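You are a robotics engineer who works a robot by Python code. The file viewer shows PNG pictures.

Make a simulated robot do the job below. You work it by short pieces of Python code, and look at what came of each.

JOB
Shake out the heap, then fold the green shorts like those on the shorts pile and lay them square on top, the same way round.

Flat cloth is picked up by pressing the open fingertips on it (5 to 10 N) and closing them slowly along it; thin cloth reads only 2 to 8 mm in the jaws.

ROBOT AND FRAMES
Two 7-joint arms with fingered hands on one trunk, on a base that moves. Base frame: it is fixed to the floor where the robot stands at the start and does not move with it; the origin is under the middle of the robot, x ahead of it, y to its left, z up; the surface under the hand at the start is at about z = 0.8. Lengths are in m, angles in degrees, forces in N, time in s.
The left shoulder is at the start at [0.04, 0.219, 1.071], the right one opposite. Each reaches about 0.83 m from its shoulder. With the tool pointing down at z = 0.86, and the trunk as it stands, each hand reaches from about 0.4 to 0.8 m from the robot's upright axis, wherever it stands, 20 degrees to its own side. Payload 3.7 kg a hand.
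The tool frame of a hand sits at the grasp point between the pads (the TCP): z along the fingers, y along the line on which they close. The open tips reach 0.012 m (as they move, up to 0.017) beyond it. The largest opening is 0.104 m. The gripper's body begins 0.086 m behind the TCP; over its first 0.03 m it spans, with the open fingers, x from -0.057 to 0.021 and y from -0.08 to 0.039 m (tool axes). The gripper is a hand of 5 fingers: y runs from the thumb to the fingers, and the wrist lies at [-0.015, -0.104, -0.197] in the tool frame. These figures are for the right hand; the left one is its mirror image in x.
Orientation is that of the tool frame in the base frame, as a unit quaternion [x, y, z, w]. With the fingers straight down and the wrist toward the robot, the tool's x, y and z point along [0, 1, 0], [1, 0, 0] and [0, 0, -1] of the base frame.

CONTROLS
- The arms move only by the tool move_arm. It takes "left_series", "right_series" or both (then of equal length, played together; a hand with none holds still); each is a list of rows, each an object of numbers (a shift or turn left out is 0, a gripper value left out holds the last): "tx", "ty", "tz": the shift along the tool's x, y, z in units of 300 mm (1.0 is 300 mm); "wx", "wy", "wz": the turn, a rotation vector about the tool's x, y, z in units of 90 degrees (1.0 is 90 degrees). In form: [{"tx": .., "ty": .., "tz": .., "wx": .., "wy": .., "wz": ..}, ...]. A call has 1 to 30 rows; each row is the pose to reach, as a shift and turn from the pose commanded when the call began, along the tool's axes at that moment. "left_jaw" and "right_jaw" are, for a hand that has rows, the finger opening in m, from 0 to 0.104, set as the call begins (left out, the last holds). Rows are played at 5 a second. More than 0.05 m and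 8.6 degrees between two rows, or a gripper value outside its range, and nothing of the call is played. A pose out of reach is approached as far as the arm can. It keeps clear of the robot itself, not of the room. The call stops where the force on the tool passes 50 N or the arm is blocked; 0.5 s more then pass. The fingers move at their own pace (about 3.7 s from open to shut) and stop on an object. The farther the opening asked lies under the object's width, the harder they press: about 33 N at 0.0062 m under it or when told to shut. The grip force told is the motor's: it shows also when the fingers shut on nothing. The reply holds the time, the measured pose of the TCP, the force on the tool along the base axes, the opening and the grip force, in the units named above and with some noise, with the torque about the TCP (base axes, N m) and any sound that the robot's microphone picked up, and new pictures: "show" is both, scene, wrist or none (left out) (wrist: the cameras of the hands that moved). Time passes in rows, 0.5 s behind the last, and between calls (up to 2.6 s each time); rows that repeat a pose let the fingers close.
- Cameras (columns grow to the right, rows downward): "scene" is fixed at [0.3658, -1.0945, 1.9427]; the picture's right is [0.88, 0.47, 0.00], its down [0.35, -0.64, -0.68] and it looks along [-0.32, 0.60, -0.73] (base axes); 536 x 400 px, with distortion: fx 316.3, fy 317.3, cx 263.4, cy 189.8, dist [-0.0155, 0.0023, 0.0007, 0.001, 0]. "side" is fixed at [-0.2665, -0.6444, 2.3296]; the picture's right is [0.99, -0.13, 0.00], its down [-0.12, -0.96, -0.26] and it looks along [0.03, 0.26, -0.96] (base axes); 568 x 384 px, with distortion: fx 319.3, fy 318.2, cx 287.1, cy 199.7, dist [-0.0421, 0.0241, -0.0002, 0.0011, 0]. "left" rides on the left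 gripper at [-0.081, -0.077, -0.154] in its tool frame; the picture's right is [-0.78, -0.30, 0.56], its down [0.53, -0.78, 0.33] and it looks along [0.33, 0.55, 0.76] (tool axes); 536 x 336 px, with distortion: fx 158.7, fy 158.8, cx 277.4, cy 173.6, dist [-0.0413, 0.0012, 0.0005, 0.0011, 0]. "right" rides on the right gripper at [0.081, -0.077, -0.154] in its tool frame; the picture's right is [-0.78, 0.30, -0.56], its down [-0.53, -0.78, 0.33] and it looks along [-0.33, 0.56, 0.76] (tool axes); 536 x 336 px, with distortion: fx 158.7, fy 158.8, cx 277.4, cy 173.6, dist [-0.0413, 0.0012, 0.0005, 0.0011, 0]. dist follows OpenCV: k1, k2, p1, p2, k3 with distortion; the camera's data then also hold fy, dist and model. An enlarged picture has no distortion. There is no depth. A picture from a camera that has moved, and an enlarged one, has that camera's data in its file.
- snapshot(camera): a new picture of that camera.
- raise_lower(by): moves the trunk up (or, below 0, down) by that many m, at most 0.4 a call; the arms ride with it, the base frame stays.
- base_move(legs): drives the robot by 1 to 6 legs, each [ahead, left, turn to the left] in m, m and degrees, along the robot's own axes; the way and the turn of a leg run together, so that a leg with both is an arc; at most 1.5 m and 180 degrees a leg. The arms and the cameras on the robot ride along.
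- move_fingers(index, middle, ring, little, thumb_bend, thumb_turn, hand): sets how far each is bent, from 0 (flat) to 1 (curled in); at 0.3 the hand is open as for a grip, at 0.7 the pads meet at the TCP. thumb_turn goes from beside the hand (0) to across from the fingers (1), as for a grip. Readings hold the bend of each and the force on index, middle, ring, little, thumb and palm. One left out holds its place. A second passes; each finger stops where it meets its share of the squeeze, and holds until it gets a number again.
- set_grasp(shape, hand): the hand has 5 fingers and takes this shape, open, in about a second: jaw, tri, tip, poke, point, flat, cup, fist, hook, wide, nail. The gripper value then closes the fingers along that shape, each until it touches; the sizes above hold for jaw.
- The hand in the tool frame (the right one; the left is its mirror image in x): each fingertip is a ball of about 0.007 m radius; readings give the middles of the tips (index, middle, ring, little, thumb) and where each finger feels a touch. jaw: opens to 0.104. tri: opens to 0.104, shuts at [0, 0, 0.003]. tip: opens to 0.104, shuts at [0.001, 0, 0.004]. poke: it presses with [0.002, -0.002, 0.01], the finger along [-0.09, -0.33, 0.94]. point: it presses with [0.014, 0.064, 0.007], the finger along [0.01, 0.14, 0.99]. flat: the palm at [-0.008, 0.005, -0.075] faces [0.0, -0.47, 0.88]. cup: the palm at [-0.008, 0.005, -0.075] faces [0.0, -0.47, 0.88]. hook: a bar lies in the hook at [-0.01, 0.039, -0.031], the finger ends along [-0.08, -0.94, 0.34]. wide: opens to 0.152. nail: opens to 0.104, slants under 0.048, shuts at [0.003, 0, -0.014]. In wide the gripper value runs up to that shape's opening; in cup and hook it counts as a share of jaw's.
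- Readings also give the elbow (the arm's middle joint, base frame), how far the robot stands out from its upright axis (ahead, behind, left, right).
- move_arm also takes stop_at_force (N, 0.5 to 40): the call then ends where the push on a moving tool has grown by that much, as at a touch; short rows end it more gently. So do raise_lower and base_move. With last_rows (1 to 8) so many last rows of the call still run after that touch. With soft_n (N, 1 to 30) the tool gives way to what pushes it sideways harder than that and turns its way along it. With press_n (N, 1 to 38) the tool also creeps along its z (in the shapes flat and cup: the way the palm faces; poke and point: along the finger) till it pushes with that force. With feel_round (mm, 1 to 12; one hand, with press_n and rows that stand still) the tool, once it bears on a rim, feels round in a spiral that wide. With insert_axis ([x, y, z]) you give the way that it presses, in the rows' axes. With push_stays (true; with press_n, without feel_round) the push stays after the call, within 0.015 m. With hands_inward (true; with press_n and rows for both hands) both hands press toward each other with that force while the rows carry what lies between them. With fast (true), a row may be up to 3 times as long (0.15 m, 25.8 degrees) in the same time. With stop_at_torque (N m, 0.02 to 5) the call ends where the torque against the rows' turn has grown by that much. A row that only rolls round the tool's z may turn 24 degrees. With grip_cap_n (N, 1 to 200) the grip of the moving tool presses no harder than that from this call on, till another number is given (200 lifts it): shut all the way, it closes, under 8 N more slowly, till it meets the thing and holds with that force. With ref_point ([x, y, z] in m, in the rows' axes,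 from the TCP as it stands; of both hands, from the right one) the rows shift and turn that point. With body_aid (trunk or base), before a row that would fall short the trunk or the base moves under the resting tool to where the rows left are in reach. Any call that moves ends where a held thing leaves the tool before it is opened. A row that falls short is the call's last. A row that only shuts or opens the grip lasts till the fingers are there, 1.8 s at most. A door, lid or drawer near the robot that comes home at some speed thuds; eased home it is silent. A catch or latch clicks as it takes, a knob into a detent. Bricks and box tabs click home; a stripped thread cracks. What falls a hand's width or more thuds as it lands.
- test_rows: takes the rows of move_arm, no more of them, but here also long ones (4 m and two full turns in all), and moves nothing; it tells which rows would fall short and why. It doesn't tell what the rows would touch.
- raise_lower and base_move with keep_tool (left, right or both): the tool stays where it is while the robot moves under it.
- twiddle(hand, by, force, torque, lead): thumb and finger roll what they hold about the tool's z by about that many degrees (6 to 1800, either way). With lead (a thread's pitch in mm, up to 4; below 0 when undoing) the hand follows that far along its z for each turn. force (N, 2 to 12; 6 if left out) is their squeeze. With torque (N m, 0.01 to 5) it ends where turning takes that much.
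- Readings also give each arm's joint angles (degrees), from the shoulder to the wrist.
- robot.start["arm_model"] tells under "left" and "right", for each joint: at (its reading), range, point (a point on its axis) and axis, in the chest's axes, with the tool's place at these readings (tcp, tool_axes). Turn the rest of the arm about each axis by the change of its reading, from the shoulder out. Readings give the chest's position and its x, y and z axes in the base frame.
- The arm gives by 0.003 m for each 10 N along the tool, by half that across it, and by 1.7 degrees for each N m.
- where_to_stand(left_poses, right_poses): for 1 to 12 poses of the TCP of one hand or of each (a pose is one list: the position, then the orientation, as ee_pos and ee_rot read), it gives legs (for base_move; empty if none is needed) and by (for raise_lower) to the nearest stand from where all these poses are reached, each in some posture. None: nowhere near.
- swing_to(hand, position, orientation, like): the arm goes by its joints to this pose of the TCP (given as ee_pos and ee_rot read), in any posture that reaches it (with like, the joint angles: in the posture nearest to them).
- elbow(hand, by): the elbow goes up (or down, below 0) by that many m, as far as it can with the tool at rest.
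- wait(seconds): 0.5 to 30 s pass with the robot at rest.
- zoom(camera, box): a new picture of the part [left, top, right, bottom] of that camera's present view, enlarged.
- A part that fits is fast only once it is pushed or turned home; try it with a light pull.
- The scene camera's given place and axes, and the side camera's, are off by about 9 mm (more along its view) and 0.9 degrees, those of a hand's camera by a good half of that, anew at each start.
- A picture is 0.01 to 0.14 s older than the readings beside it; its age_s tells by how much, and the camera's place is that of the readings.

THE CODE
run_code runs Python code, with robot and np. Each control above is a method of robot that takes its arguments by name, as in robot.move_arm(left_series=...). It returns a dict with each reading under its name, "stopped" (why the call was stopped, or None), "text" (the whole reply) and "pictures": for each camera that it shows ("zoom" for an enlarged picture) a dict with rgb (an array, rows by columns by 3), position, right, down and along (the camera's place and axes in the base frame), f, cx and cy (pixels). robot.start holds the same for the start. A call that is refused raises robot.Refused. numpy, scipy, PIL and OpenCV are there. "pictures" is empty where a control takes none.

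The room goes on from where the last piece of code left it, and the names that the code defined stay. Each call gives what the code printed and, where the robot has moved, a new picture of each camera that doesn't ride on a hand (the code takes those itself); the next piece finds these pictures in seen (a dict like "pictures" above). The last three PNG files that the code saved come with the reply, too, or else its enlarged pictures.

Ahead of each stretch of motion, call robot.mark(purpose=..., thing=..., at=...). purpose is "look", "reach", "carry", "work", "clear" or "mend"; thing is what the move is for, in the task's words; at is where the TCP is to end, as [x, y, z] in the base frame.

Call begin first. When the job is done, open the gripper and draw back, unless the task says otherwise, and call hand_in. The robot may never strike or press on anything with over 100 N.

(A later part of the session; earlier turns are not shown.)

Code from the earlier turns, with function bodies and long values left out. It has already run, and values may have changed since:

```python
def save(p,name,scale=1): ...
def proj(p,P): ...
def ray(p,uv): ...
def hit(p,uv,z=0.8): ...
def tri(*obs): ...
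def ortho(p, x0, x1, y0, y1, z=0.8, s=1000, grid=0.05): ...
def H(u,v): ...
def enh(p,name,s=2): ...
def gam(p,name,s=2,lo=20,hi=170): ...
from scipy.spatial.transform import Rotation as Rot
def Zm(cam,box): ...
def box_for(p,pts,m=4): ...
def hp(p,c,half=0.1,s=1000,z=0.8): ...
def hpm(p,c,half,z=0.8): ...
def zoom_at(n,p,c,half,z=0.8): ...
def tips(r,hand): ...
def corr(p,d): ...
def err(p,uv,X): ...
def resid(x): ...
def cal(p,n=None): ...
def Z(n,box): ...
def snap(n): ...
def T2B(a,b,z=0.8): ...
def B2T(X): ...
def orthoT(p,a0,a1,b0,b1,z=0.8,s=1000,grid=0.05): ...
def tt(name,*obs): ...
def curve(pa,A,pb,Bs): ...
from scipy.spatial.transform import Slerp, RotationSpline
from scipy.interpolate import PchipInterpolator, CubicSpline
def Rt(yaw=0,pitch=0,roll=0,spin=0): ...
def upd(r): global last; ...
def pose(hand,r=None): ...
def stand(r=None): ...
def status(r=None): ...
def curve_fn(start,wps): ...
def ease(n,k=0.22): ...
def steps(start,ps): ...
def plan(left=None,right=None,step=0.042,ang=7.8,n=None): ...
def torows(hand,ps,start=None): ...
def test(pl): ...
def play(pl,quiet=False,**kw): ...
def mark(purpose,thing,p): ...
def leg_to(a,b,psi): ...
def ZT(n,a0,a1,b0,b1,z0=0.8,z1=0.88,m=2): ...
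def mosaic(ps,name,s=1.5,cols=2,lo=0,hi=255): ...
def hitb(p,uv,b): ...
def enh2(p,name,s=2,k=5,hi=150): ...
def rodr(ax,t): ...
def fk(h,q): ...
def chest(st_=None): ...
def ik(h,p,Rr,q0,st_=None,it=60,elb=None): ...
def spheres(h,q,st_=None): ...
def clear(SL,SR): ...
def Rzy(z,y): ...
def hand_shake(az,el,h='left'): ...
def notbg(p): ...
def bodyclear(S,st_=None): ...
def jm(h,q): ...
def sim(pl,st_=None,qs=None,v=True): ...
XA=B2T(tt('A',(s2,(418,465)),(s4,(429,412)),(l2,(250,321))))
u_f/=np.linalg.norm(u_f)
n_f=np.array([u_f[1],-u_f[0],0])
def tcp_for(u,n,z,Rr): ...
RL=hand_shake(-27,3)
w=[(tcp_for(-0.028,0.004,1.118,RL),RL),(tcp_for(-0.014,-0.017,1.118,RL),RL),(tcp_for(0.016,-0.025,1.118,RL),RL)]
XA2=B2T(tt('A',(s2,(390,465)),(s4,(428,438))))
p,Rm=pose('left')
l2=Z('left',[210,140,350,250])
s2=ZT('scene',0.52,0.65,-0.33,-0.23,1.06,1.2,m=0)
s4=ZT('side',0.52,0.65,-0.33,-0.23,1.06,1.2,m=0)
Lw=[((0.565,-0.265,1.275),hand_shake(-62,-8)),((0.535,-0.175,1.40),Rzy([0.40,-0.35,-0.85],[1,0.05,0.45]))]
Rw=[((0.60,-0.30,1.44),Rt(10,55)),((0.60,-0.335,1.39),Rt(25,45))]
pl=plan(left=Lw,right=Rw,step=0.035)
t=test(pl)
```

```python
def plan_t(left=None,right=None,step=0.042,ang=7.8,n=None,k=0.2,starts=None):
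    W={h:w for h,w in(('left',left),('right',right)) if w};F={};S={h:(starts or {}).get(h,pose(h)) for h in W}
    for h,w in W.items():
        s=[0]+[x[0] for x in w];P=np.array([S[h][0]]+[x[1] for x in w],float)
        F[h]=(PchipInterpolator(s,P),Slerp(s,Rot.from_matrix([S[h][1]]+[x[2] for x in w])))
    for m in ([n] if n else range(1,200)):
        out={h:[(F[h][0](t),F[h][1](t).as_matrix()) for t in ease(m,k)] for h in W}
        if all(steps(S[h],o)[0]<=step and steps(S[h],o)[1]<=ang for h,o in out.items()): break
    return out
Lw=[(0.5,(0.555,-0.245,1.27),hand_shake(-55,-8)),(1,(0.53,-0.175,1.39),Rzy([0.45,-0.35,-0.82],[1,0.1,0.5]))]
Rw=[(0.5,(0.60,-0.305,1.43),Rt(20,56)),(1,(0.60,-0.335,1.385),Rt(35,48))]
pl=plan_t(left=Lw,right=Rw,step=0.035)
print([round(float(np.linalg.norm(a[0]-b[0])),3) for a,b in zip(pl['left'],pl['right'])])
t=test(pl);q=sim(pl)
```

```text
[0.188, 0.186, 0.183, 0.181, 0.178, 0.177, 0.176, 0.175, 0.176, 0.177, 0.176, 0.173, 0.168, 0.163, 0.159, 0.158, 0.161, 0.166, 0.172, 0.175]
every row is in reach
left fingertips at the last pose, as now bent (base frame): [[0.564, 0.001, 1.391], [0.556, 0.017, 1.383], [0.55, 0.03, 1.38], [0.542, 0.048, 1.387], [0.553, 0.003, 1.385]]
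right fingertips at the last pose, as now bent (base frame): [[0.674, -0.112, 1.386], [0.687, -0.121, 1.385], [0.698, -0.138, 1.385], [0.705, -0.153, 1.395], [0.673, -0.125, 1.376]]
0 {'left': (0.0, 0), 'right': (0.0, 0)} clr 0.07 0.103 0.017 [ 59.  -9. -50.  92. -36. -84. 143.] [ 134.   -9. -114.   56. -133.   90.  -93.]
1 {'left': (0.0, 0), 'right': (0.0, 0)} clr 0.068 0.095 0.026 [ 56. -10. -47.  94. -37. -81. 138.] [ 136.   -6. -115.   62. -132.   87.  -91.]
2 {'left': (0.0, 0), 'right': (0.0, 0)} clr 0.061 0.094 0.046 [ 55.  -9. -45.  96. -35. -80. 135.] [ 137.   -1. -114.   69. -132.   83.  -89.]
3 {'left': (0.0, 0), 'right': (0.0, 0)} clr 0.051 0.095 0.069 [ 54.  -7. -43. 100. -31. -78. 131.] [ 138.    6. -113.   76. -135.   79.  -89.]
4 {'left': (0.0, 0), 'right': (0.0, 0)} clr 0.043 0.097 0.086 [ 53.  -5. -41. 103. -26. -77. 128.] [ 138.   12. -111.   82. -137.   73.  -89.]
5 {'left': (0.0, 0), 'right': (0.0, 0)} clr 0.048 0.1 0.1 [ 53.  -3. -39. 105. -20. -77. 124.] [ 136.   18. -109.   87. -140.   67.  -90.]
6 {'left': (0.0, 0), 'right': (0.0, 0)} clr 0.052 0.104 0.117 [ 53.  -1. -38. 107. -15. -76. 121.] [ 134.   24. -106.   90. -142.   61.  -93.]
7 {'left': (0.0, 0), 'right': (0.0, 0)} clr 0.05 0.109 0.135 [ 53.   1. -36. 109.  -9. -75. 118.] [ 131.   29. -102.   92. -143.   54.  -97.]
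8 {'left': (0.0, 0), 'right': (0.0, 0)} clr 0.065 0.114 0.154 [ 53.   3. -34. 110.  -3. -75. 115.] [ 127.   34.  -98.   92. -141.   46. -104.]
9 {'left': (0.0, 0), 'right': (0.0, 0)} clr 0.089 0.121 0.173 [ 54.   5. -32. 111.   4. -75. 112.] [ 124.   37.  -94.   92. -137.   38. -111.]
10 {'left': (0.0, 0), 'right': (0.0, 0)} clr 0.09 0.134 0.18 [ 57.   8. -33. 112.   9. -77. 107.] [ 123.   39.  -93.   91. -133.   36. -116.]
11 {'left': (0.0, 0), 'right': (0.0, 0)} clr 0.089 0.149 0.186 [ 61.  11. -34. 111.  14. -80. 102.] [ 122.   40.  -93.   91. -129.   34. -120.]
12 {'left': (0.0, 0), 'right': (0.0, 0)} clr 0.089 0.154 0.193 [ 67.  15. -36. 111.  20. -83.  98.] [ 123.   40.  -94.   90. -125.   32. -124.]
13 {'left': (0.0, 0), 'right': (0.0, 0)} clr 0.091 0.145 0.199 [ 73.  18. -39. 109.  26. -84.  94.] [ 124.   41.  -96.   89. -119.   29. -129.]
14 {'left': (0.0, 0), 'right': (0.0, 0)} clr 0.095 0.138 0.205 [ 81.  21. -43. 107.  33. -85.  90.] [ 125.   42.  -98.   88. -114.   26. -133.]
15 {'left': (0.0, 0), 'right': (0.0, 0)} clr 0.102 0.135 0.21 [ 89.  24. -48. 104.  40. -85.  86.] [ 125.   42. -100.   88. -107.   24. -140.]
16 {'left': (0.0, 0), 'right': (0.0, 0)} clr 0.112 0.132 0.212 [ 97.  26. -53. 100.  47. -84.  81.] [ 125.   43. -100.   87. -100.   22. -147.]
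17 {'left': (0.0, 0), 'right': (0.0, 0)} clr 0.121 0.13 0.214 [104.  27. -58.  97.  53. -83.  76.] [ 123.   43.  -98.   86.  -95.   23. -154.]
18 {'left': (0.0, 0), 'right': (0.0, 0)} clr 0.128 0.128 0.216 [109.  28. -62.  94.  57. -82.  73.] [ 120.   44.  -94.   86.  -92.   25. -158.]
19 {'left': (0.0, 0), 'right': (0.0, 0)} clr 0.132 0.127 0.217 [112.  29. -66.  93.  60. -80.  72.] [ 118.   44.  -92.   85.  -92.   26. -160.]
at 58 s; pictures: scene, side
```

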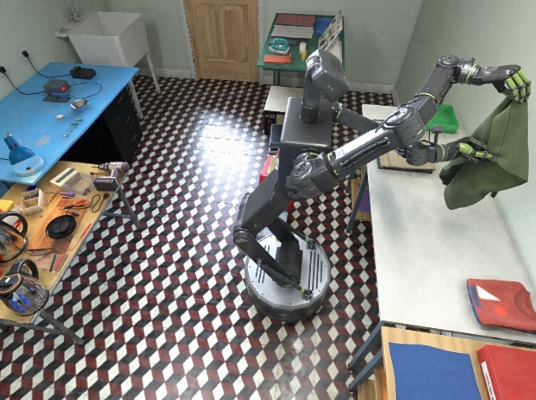

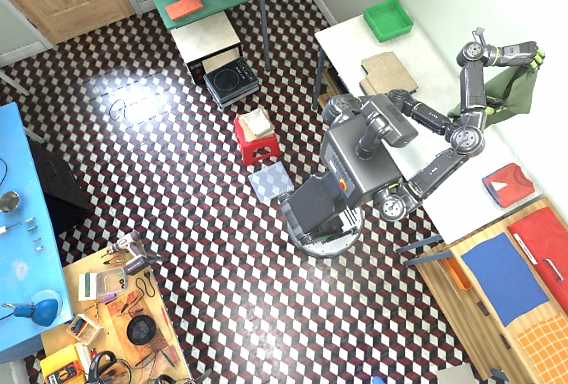

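```python
mark('work','shake out the heap',Lw[-1][1])
r=play(pl)
s1=ZT('scene',0.42,0.75,-0.42,-0.1,0.9,1.42,m=0);s3=ZT('side',0.42,0.75,-0.42,-0.1,0.9,1.42,m=0)
enh2(s1,'a.png',k=2);enh2(s3,'b.png',k=2,hi=220)
```

```text
rows 20
t 62.8 stopped None stand [-0.028 -0.222 -0.2  ] chest z 1.2199
  left [ 0.529  -0.178   1.3898] z [ 0.45 -0.35 -0.82] y [0.89 0.08 0.45] F [ 2.8 -6.7 -2. ] w 0.0 g 32.7 ff [0.0, 0.0, 0.0, 0.0, 0.0, 0.0] elbow [0.28 0.12 1.32] q [108.3, 26.5, -58.9, 93.6, 55.8, -85.3, 69.4]
  right [ 0.5978 -0.3329  1.3875] z [ 0.61  0.43 -0.66] y [0.55 0.38 0.75] F [-1.4  5.7  1.7] w 0.0 g 33.4 ff [0.0, 0.0, 0.1, 0.0, 0.0, 0.0] elbow [ 0.21 -0.65  1.36] q [124.8, 43.8, -100.1, 86.4, -89.0, 21.9, -157.5]
["left joints allow a turn about the tool's z of: [130.0, -100.0]", "right joints allow a turn about the tool's z of: [0.0, 0.0]"]
at 64 s; pictures: scene, side, a.png, b.png
```

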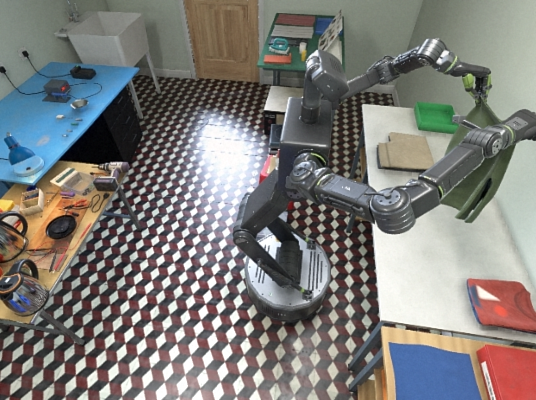

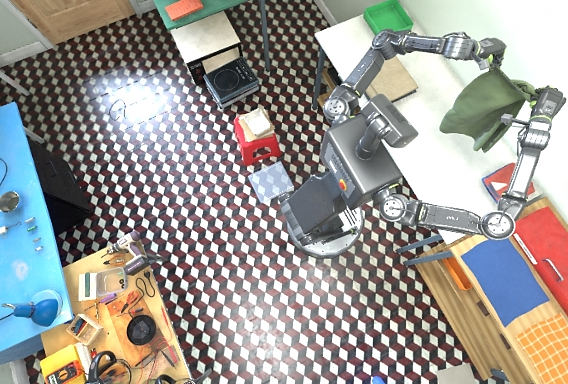

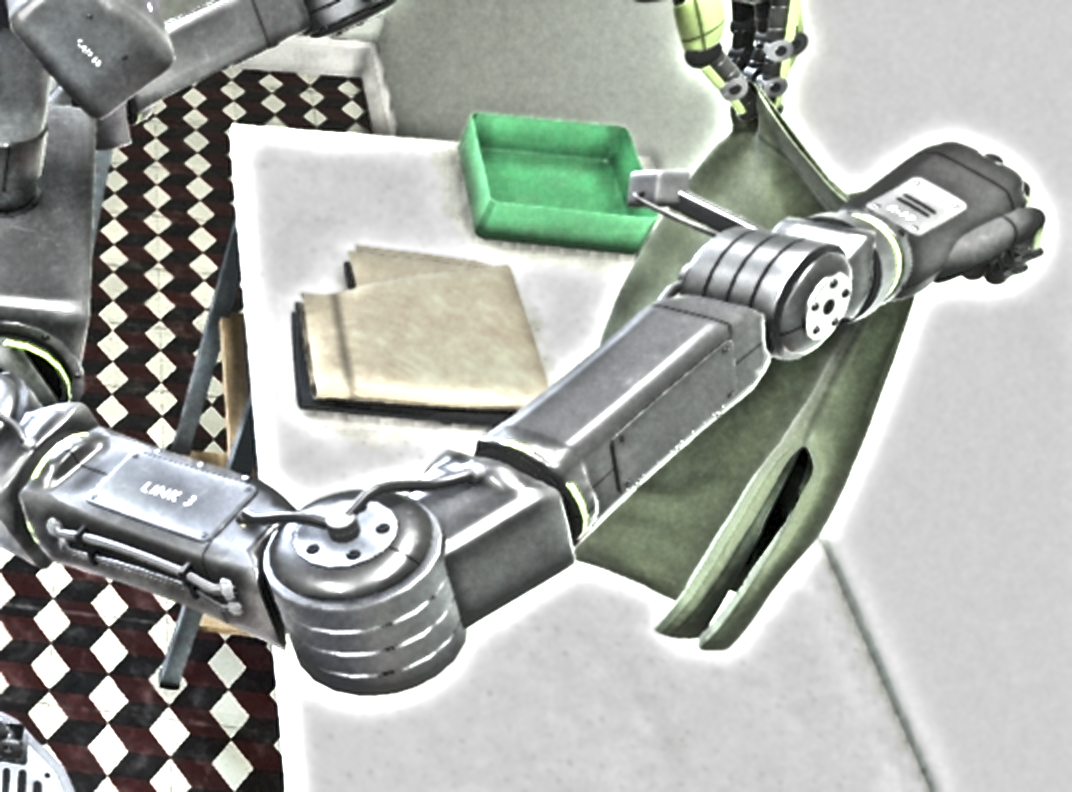

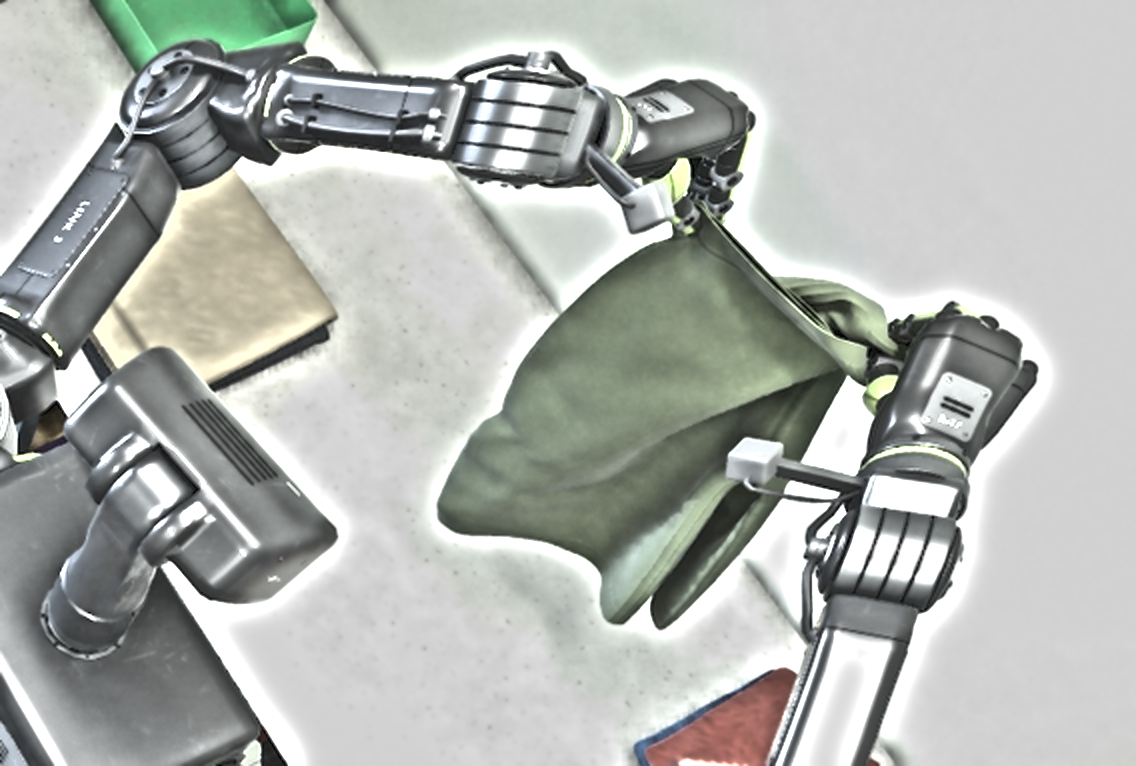

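```python
pL,RLc=pose('left');pRc,RRc=pose('right')
Lw=[(0.25,pL+[0.003,-0.012,0],RLc),(1,(0.545,-0.18,1.49),Rzy([0.55,0.15,-0.8],[0.55,-0.8,0.2]))]
Rw=[(0.25,pRc+[0,0.003,-0.003],RRc),(0.55,(0.565,-0.42,1.39),Rt(35,50)),(1,(0.50,-0.50,1.25),hand_shake(60,-5,'right'))]
pl=plan_t(left=Lw,right=Rw,step=0.04)
t=test(pl);q=sim(pl,v=False);print(q,len(pl['left']))
if 'every row' in t['text']:
    mark('work','shake out the heap',Lw[-1][1])
    r=play(pl,right_jaw=0.06)
```

```text
every row is in reach
left fingertips at the last pose, as now bent (base frame): [[0.576, 0.002, 1.484], [0.58, 0.021, 1.495], [0.583, 0.031, 1.505], [0.585, 0.036, 1.524], [0.569, 0.013, 1.487]]
right fingertips at the last pose, as now bent (base frame): [[0.643, -0.308, 1.256], [0.641, -0.308, 1.24], [0.636, -0.315, 1.221], [0.635, -0.328, 1.208], [0.628, -0.307, 1.252]]
{'left': array([129.82760425,  10.97859446, -70.45332565,  49.08675579,
        84.93031495, -79.21663939, -18.85025844]), 'right': array([  67.14371552,   84.7999156 ,  -59.53231478,  117.59232823,
       -126.42319959,   15.05264147,  -55.11469457])} 30
rows 30
t 71.3 stopped None stand [-0.028 -0.222 -0.2  ] chest z 1.2206
  left [ 0.536  -0.1864  1.4082] z [ 0.45 -0.15 -0.88] y [ 0.82 -0.3   0.48] F [ 0.1 -0.  -2.1] w 0.0 g 33.3 ff [0.0, 0.0, 0.1, 0.0, 0.0, 0.0] elbow [0.28 0.1  1.34] q [112.6, 22.9, -60.2, 83.7, 62.7, -81.2, 39.4]
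  right [ 0.5691 -0.4145  1.388 ] z [ 0.63  0.43 -0.65] y [0.53 0.37 0.76] F [ 1.2 -0.9  2.2] w 0.0592 g 0.1 ff [0.0, 0.0, 0.0, 0.0, 0.0, 0.0] elbow [ 0.2  -0.69  1.27] q [102.4, 54.8, -65.5, 91.5, -90.8, 37.9, -171.7]
['right hand out of reach, approached as far as the arm can: row 16 (row 16: joint 7 at its end (1 is at the shoulder); short by 0.005 m and 0.0 degrees)', "left joints allow a turn about the tool's z of: [90.0, -100.0]", "right joints allow a turn about the tool's z of: [170.0, 0.0]"]
at 72 s; pictures: scene, side
```

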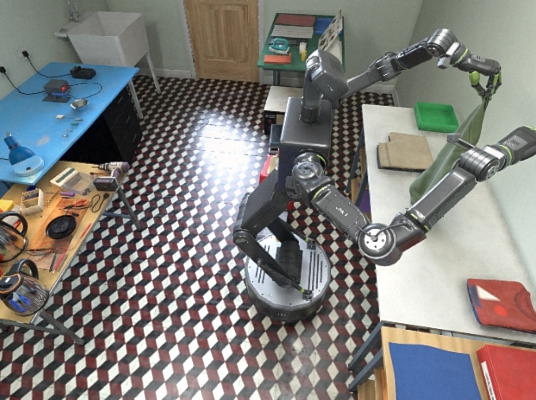

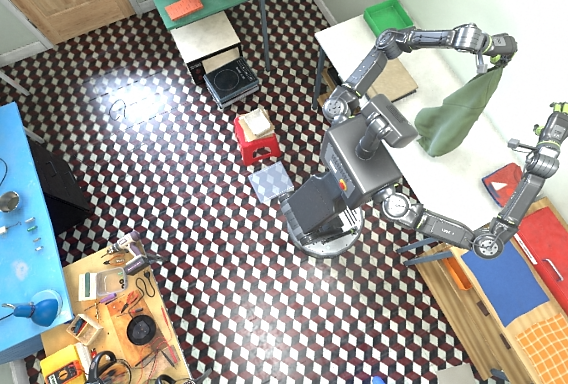

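```python
s1=ZT('scene',0.42,0.68,-0.35,-0.05,0.82,1.42,m=0);s3=ZT('side',0.42,0.68,-0.35,-0.05,0.82,1.42,m=0);l1=snap('left');r1=snap('right')
enh2(s1,'a.png',k=2);enh2(s3,'b.png',k=2,hi=220);mosaic([l1,r1],'c.png',s=1.6,hi=200)
```

```text
at 74 s; pictures: a.png, b.png, c.png
```

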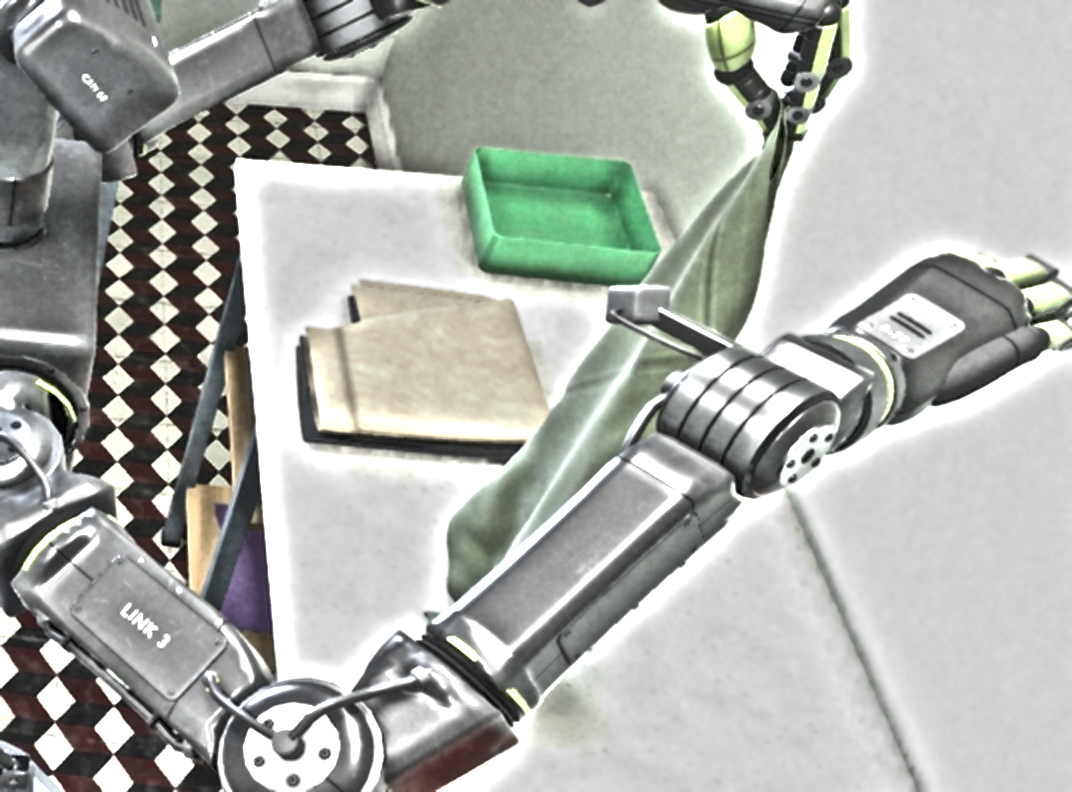

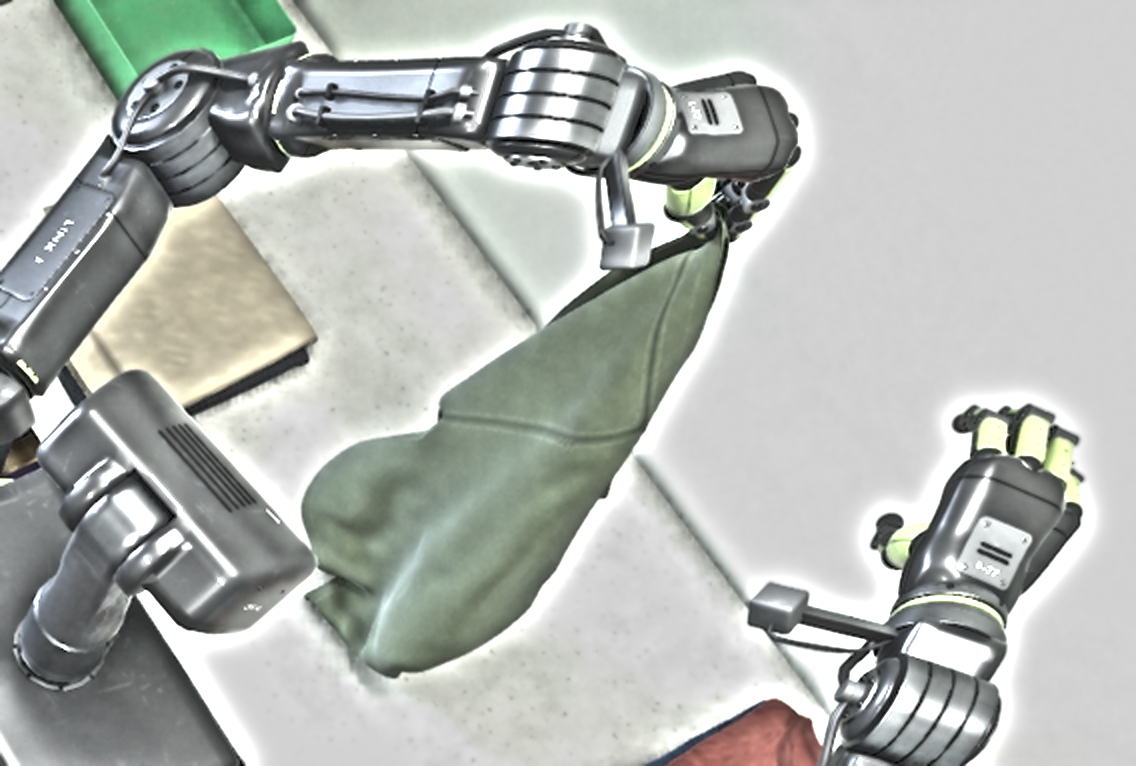

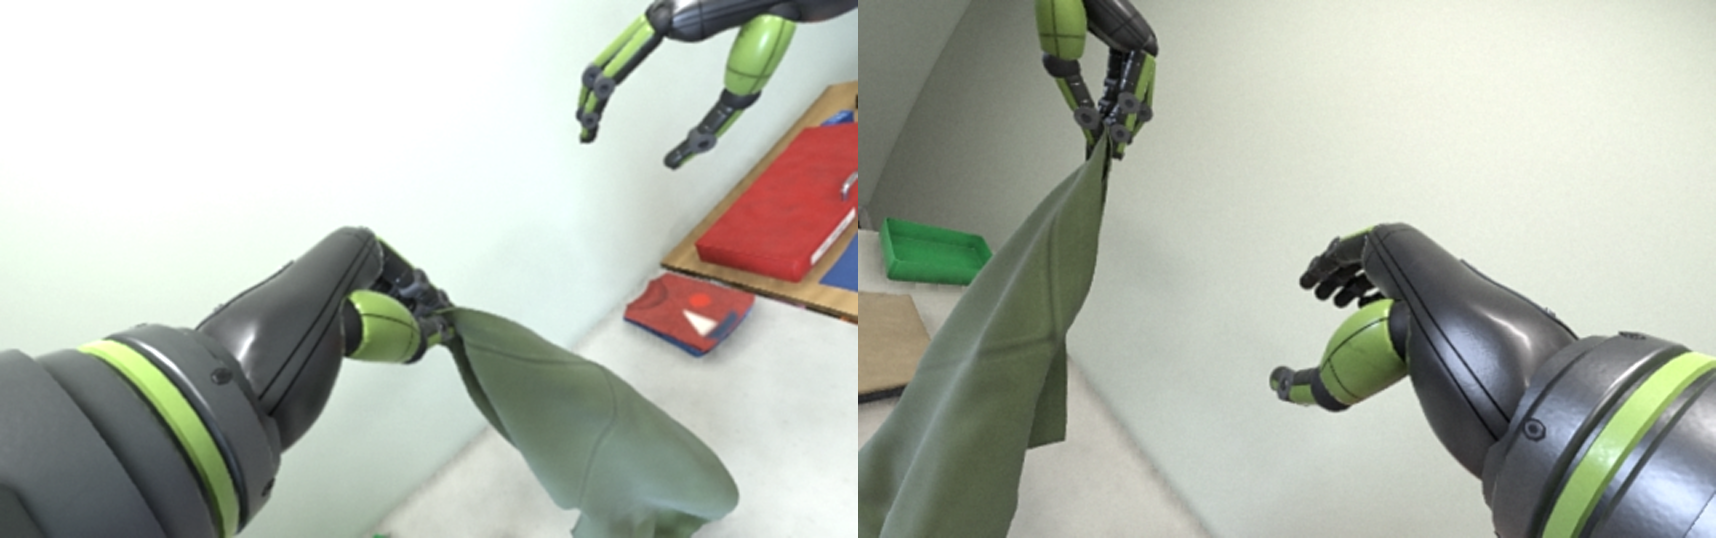

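```python
r2=Z('right',[60,150,200,310]);s4=Z('side',[450,85,505,145])
enh2(r2,'a.png',k=3,hi=130);enh2(s4,'b.png',k=2,hi=220)
tt('B?',(r1,((1063-858)/1.6*2,440/1.6*2)),(s3,(605,497)))
```

```text
B? [ 0.61   -0.2597  1.0874] [0.0001 0.0001]
at 74 s; pictures: a.png, b.png
```

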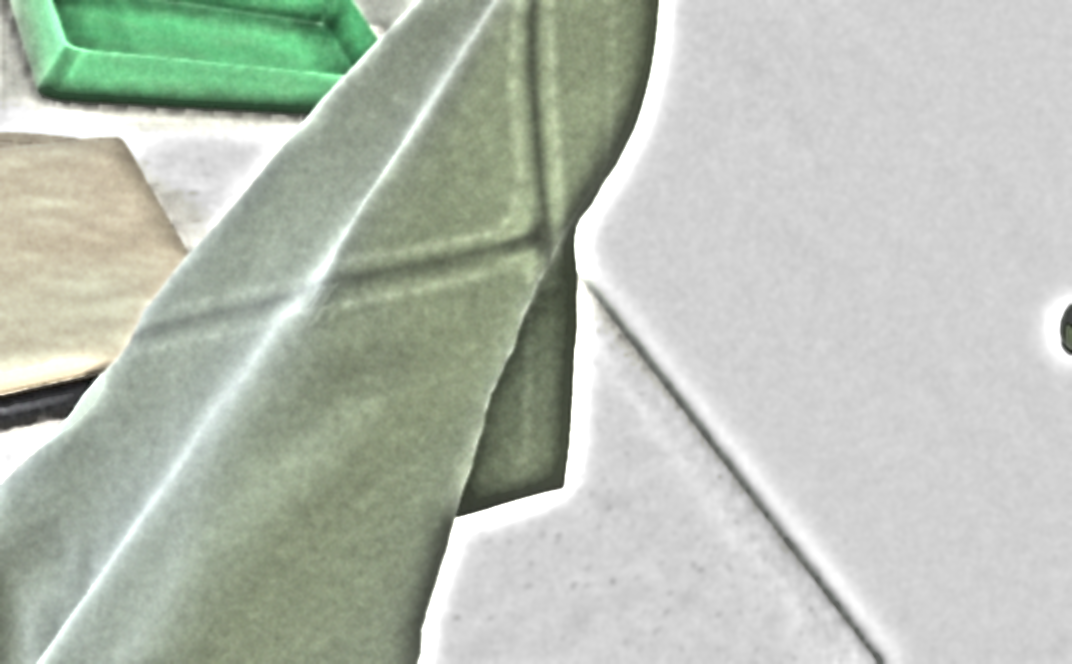

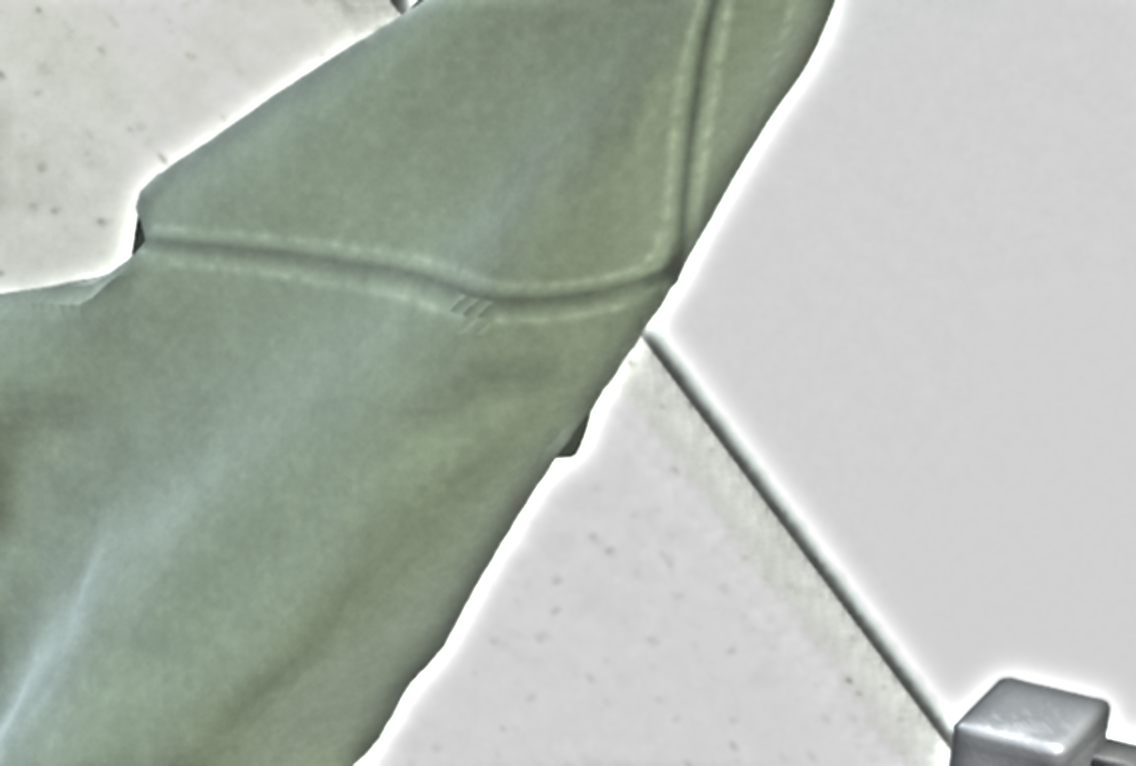

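```python
Lw=[(1,(0.555,-0.17,1.46),Rzy([0.40,-0.25,-0.88],[0.05,-0.95,0.28]))]
Rw=[(0.5,(0.52,-0.46,1.28),Slerp([0,1],Rot.from_matrix([pose('right')[1],hand_shake(68,-8,'right')]))(0.6).as_matrix()),(1,(0.485,-0.415,1.16),hand_shake(68,-8,'right'))]
pl=plan_t(left=Lw,right=Rw,step=0.04,ang=7)
t=test(pl);q=sim(pl)
```

```text
every row is in reach
left fingertips at the last pose, as now bent (base frame): [[0.578, 0.01, 1.454], [0.592, 0.024, 1.462], [0.602, 0.032, 1.469], [0.609, 0.038, 1.487], [0.578, 0.023, 1.456]]
right fingertips at the last pose, as now bent (base frame): [[0.63, -0.231, 1.166], [0.63, -0.234, 1.149], [0.631, -0.24, 1.133], [0.632, -0.254, 1.119], [0.554, -0.229, 1.16]]
0 {'left': (0.0, 0), 'right': (0.001, 1)} clr 0.196 0.137 0.216 [114.  23. -63.  83.  65. -79.  39.] [ 102.   56.  -66.   91.  -90.   37. -170.]
1 {'left': (0.0, 0), 'right': (0.0, 0)} clr 0.209 0.14 0.217 [115.  24. -64.  82.  68. -76.  36.] [ 100.   57.  -66.   93.  -89.   36. -168.]
2 {'left': (0.0, 0), 'right': (0.0, 0)} clr 0.225 0.145 0.22 [115.  25. -65.  81.  71. -74.  32.] [  98.   60.  -65.   95.  -89.   35. -163.]
3 {'left': (0.0, 0), 'right': (0.0, 0)} clr 0.238 0.151 0.223 [116.  25. -65.  79.  74. -72.  26.] [  95.   63.  -64.   97.  -89.   34. -157.]
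4 {'left': (0.0, 0), 'right': (0.0, 0)} clr 0.251 0.158 0.228 [115.  25. -64.  77.  77. -71.  20.] [  93.   66.  -64.   99.  -88.   32. -151.]
5 {'left': (0.0, 0), 'right': (0.0, 0)} clr 0.263 0.163 0.233 [115.  25. -64.  75.  80. -70.  14.] [  90.   68.  -64.  102.  -88.   30. -145.]
6 {'left': (0.0, 0), 'right': (0.0, 0)} clr 0.275 0.169 0.239 [115.  25. -63.  72.  83. -70.   7.] [  88.   70.  -64.  104.  -88.   28. -139.]
7 {'left': (0.0, 0), 'right': (0.0, 0)} clr 0.287 0.172 0.245 [115.  24. -62.  69.  86. -70.   1.] [  85.   73.  -65.  106.  -89.   25. -132.]
8 {'left': (0.0, 0), 'right': (0.0, 0)} clr 0.297 0.171 0.252 [115.  23. -60.  66.  89. -71.  -6.] [  83.   75.  -66.  108.  -91.   22. -124.]
9 {'left': (0.0, 0), 'right': (0.0, 0)} clr 0.307 0.168 0.256 [115.  22. -59.  63.  92. -72. -13.] [  81.   76.  -67.  110.  -93.   20. -118.]
10 {'left': (0.0, 0), 'right': (0.0, 0)} clr 0.317 0.163 0.26 [115.  21. -58.  59.  95. -74. -19.] [  79.   78.  -68.  112.  -98.   17. -110.]
11 {'left': (0.0, 0), 'right': (0.0, 0)} clr 0.327 0.156 0.263 [116.  19. -57.  54.  97. -76. -26.] [  77.   79.  -68.  114. -104.   15. -100.]
12 {'left': (0.0, 0), 'right': (0.0, 0)} clr 0.336 0.147 0.267 [117.  17. -55.  49.  99. -78. -32.] [  71.   79.  -66.  116. -114.   13.  -88.]
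13 {'left': (0.0, 0), 'right': (0.0, 0)} clr 0.345 0.136 0.271 [118.  15. -54.  43. 101. -81. -39.] [  62.   78.  -58.  118. -124.   14.  -76.]
14 {'left': (0.0, 0), 'right': (0.0, 0)} clr 0.354 0.122 0.27 [119.  12. -54.  35. 102. -84. -47.] [  47.   76.  -46.  120. -130.   15.  -69.]
15 {'left': (0.0, 0), 'right': (0.0, 0)} clr 0.362 0.105 0.262 [122.   9. -53.  27. 103. -87. -54.] [  34.   72.  -33.  121. -131.   19.  -69.]
16 {'left': (0.0, 0), 'right': (0.0, 0)} clr 0.367 0.086 0.254 [124.   5. -52.  17. 103. -90. -60.] [  26.   66.  -23.  122. -129.   23.  -74.]
17 {'left': (0.001, 0), 'right': (0.0, 0)} clr 0.369 0.066 0.249 [127.   2. -51.   8. 102. -92. -66.] [  22.   61.  -17.  122. -127.   27.  -78.]
at 74 s; pictures: scene, side
```

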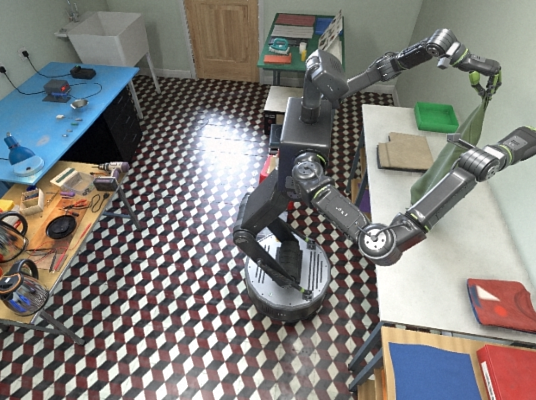

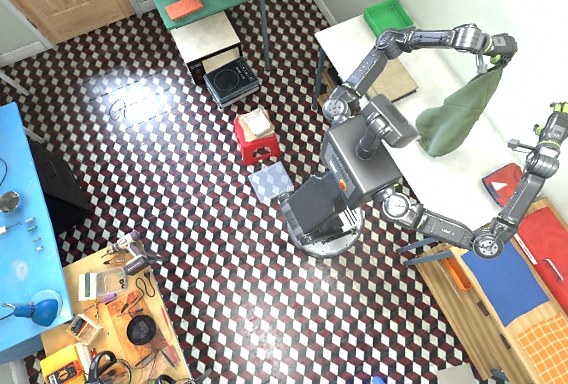

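```python
Lw=[(1,(0.53,-0.155,1.445),Rzy([0.42,-0.27,-0.87],[0.05,-0.95,0.3]))]
RB=hand_shake(62,-12,'right')
Rw=[(0.5,(0.51,-0.45,1.28),Slerp([0,1],Rot.from_matrix([pose('right')[1],RB]))(0.6).as_matrix()),(1,(0.465,-0.395,1.16),RB)]
pl=plan_t(left=Lw,right=Rw,step=0.04,ang=7)
t=test(pl)
if 'every row' in t['text']:
    mark('reach','other waistband corner of the green shorts',Rw[-1][1])
    r=play(pl,right_jaw=0.055)
```

```text
every row is in reach
left fingertips at the last pose, as now bent (base frame): [[0.549, 0.016, 1.439], [0.564, 0.03, 1.447], [0.573, 0.039, 1.454], [0.58, 0.044, 1.472], [0.55, 0.029, 1.44]]
right fingertips at the last pose, as now bent (base frame): [[0.605, -0.222, 1.165], [0.604, -0.226, 1.149], [0.604, -0.233, 1.134], [0.604, -0.248, 1.121], [0.529, -0.213, 1.16]]
rows 17
t 78.3 stopped None stand [-0.028 -0.222 -0.2  ] chest z 1.2192
  left [ 0.53   -0.1554  1.4448] z [ 0.42 -0.27 -0.87] y [ 0.04 -0.95  0.31] F [ 0.4 -0.1 -2.3] w 0.0 g 33.0 ff [0.0, 0.1, 0.0, 0.0, 0.0, 0.0] elbow [0.29 0.07 1.36] q [114.3, 16.5, -44.1, 46.1, 98.8, -89.5, -47.4]
  right [ 0.4647 -0.3944  1.1598] z [ 0.46  0.86 -0.21] y [ 0.88 -0.47 -0.  ] F [ 2.2 -1.6  2.7] w 0.0544 g 0.1 ff [0.0, 0.0, 0.0, 0.0, 0.0, 0.1] elbow [ 0.09 -0.75  1.17] q [55.3, 75.3, -59.0, 133.1, -164.1, 33.1, -29.5]
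["left joints allow a turn about the tool's z of: [10.0, -160.0]", "right joints allow a turn about the tool's z of: [310.0, 0.0]"]
at 79 s; pictures: scene, side
```

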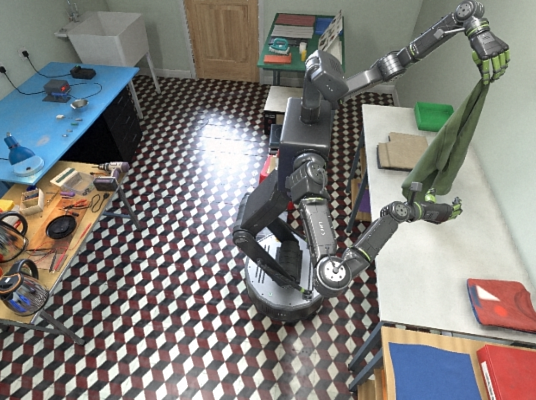

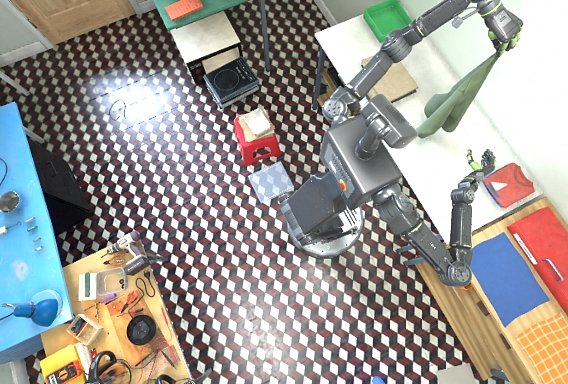

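```python
r1=snap('right');s2=ZT('scene',0.42,0.6,-0.33,-0.17,1.02,1.25,m=0);s4=ZT('side',0.42,0.6,-0.33,-0.17,1.02,1.25,m=0)
enh2(r1,'a.png',k=1.5,hi=190);enh2(s2,'b.png',k=2);enh2(s4,'c.png',k=2,hi=220)
```

```text
at 80 s; pictures: a.png, b.png, c.png
```

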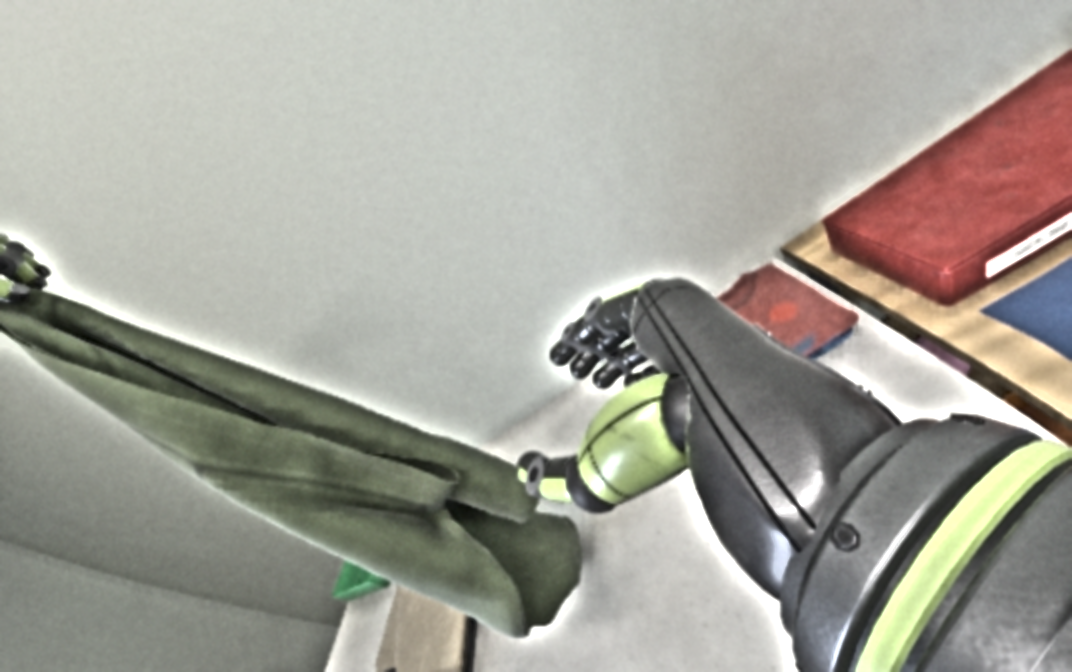

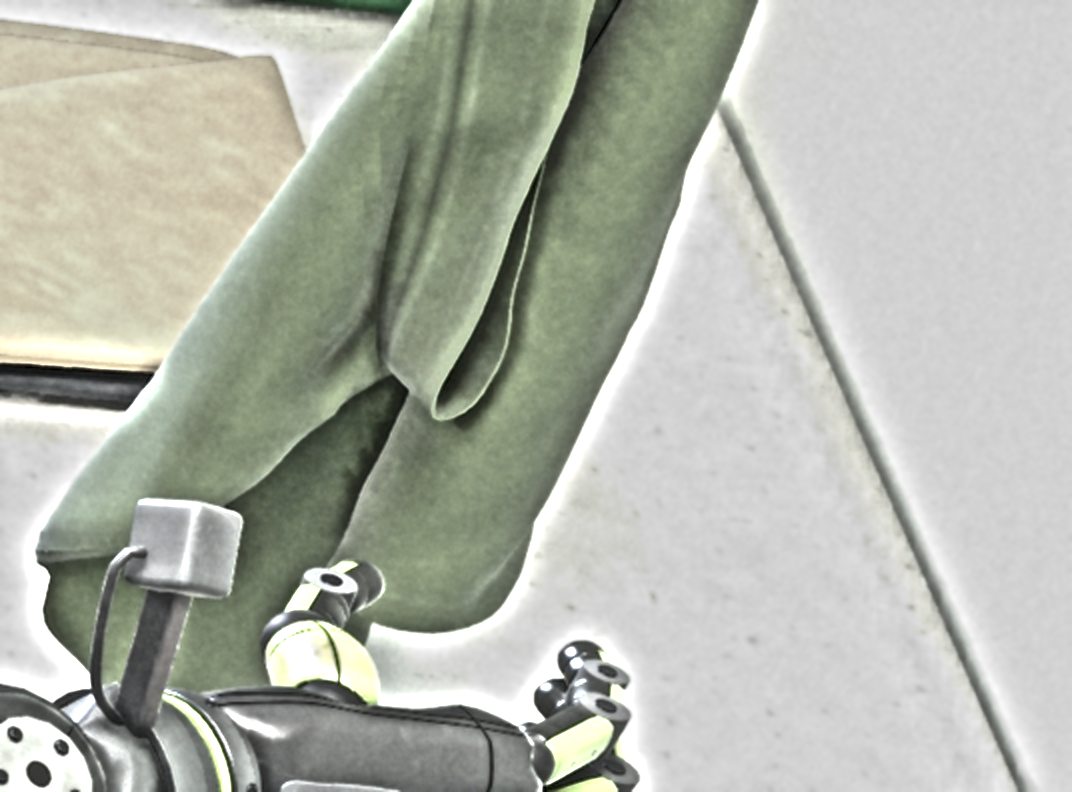

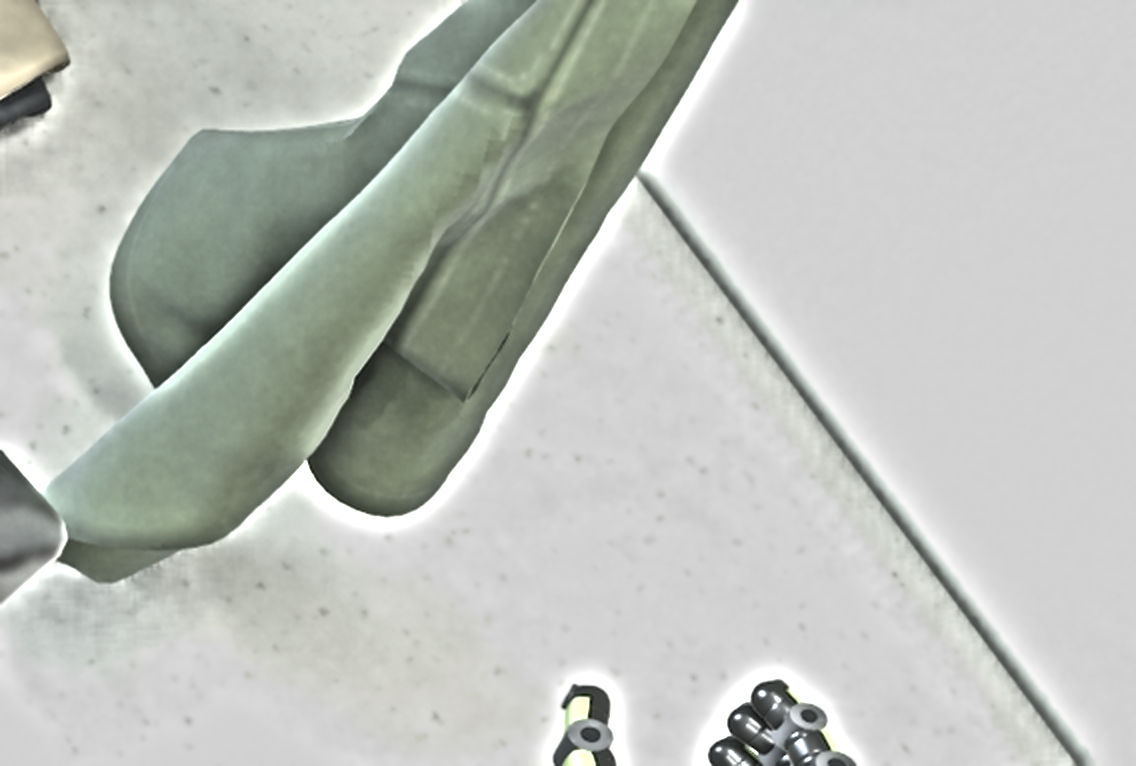

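```python
r2=Z('right',[150,195,290,300]);s2=ZT('scene',0.46,0.58,-0.26,-0.18,1.05,1.2,m=0);s4=ZT('side',0.46,0.58,-0.26,-0.18,1.05,1.2,m=0)
enh2(r2,'a.png',k=2,hi=150);enh2(s2,'b.png',k=2);enh2(s4,'c.png',k=2,hi=200)
```

```text
at 80 s; pictures: a.png, b.png, c.png
```

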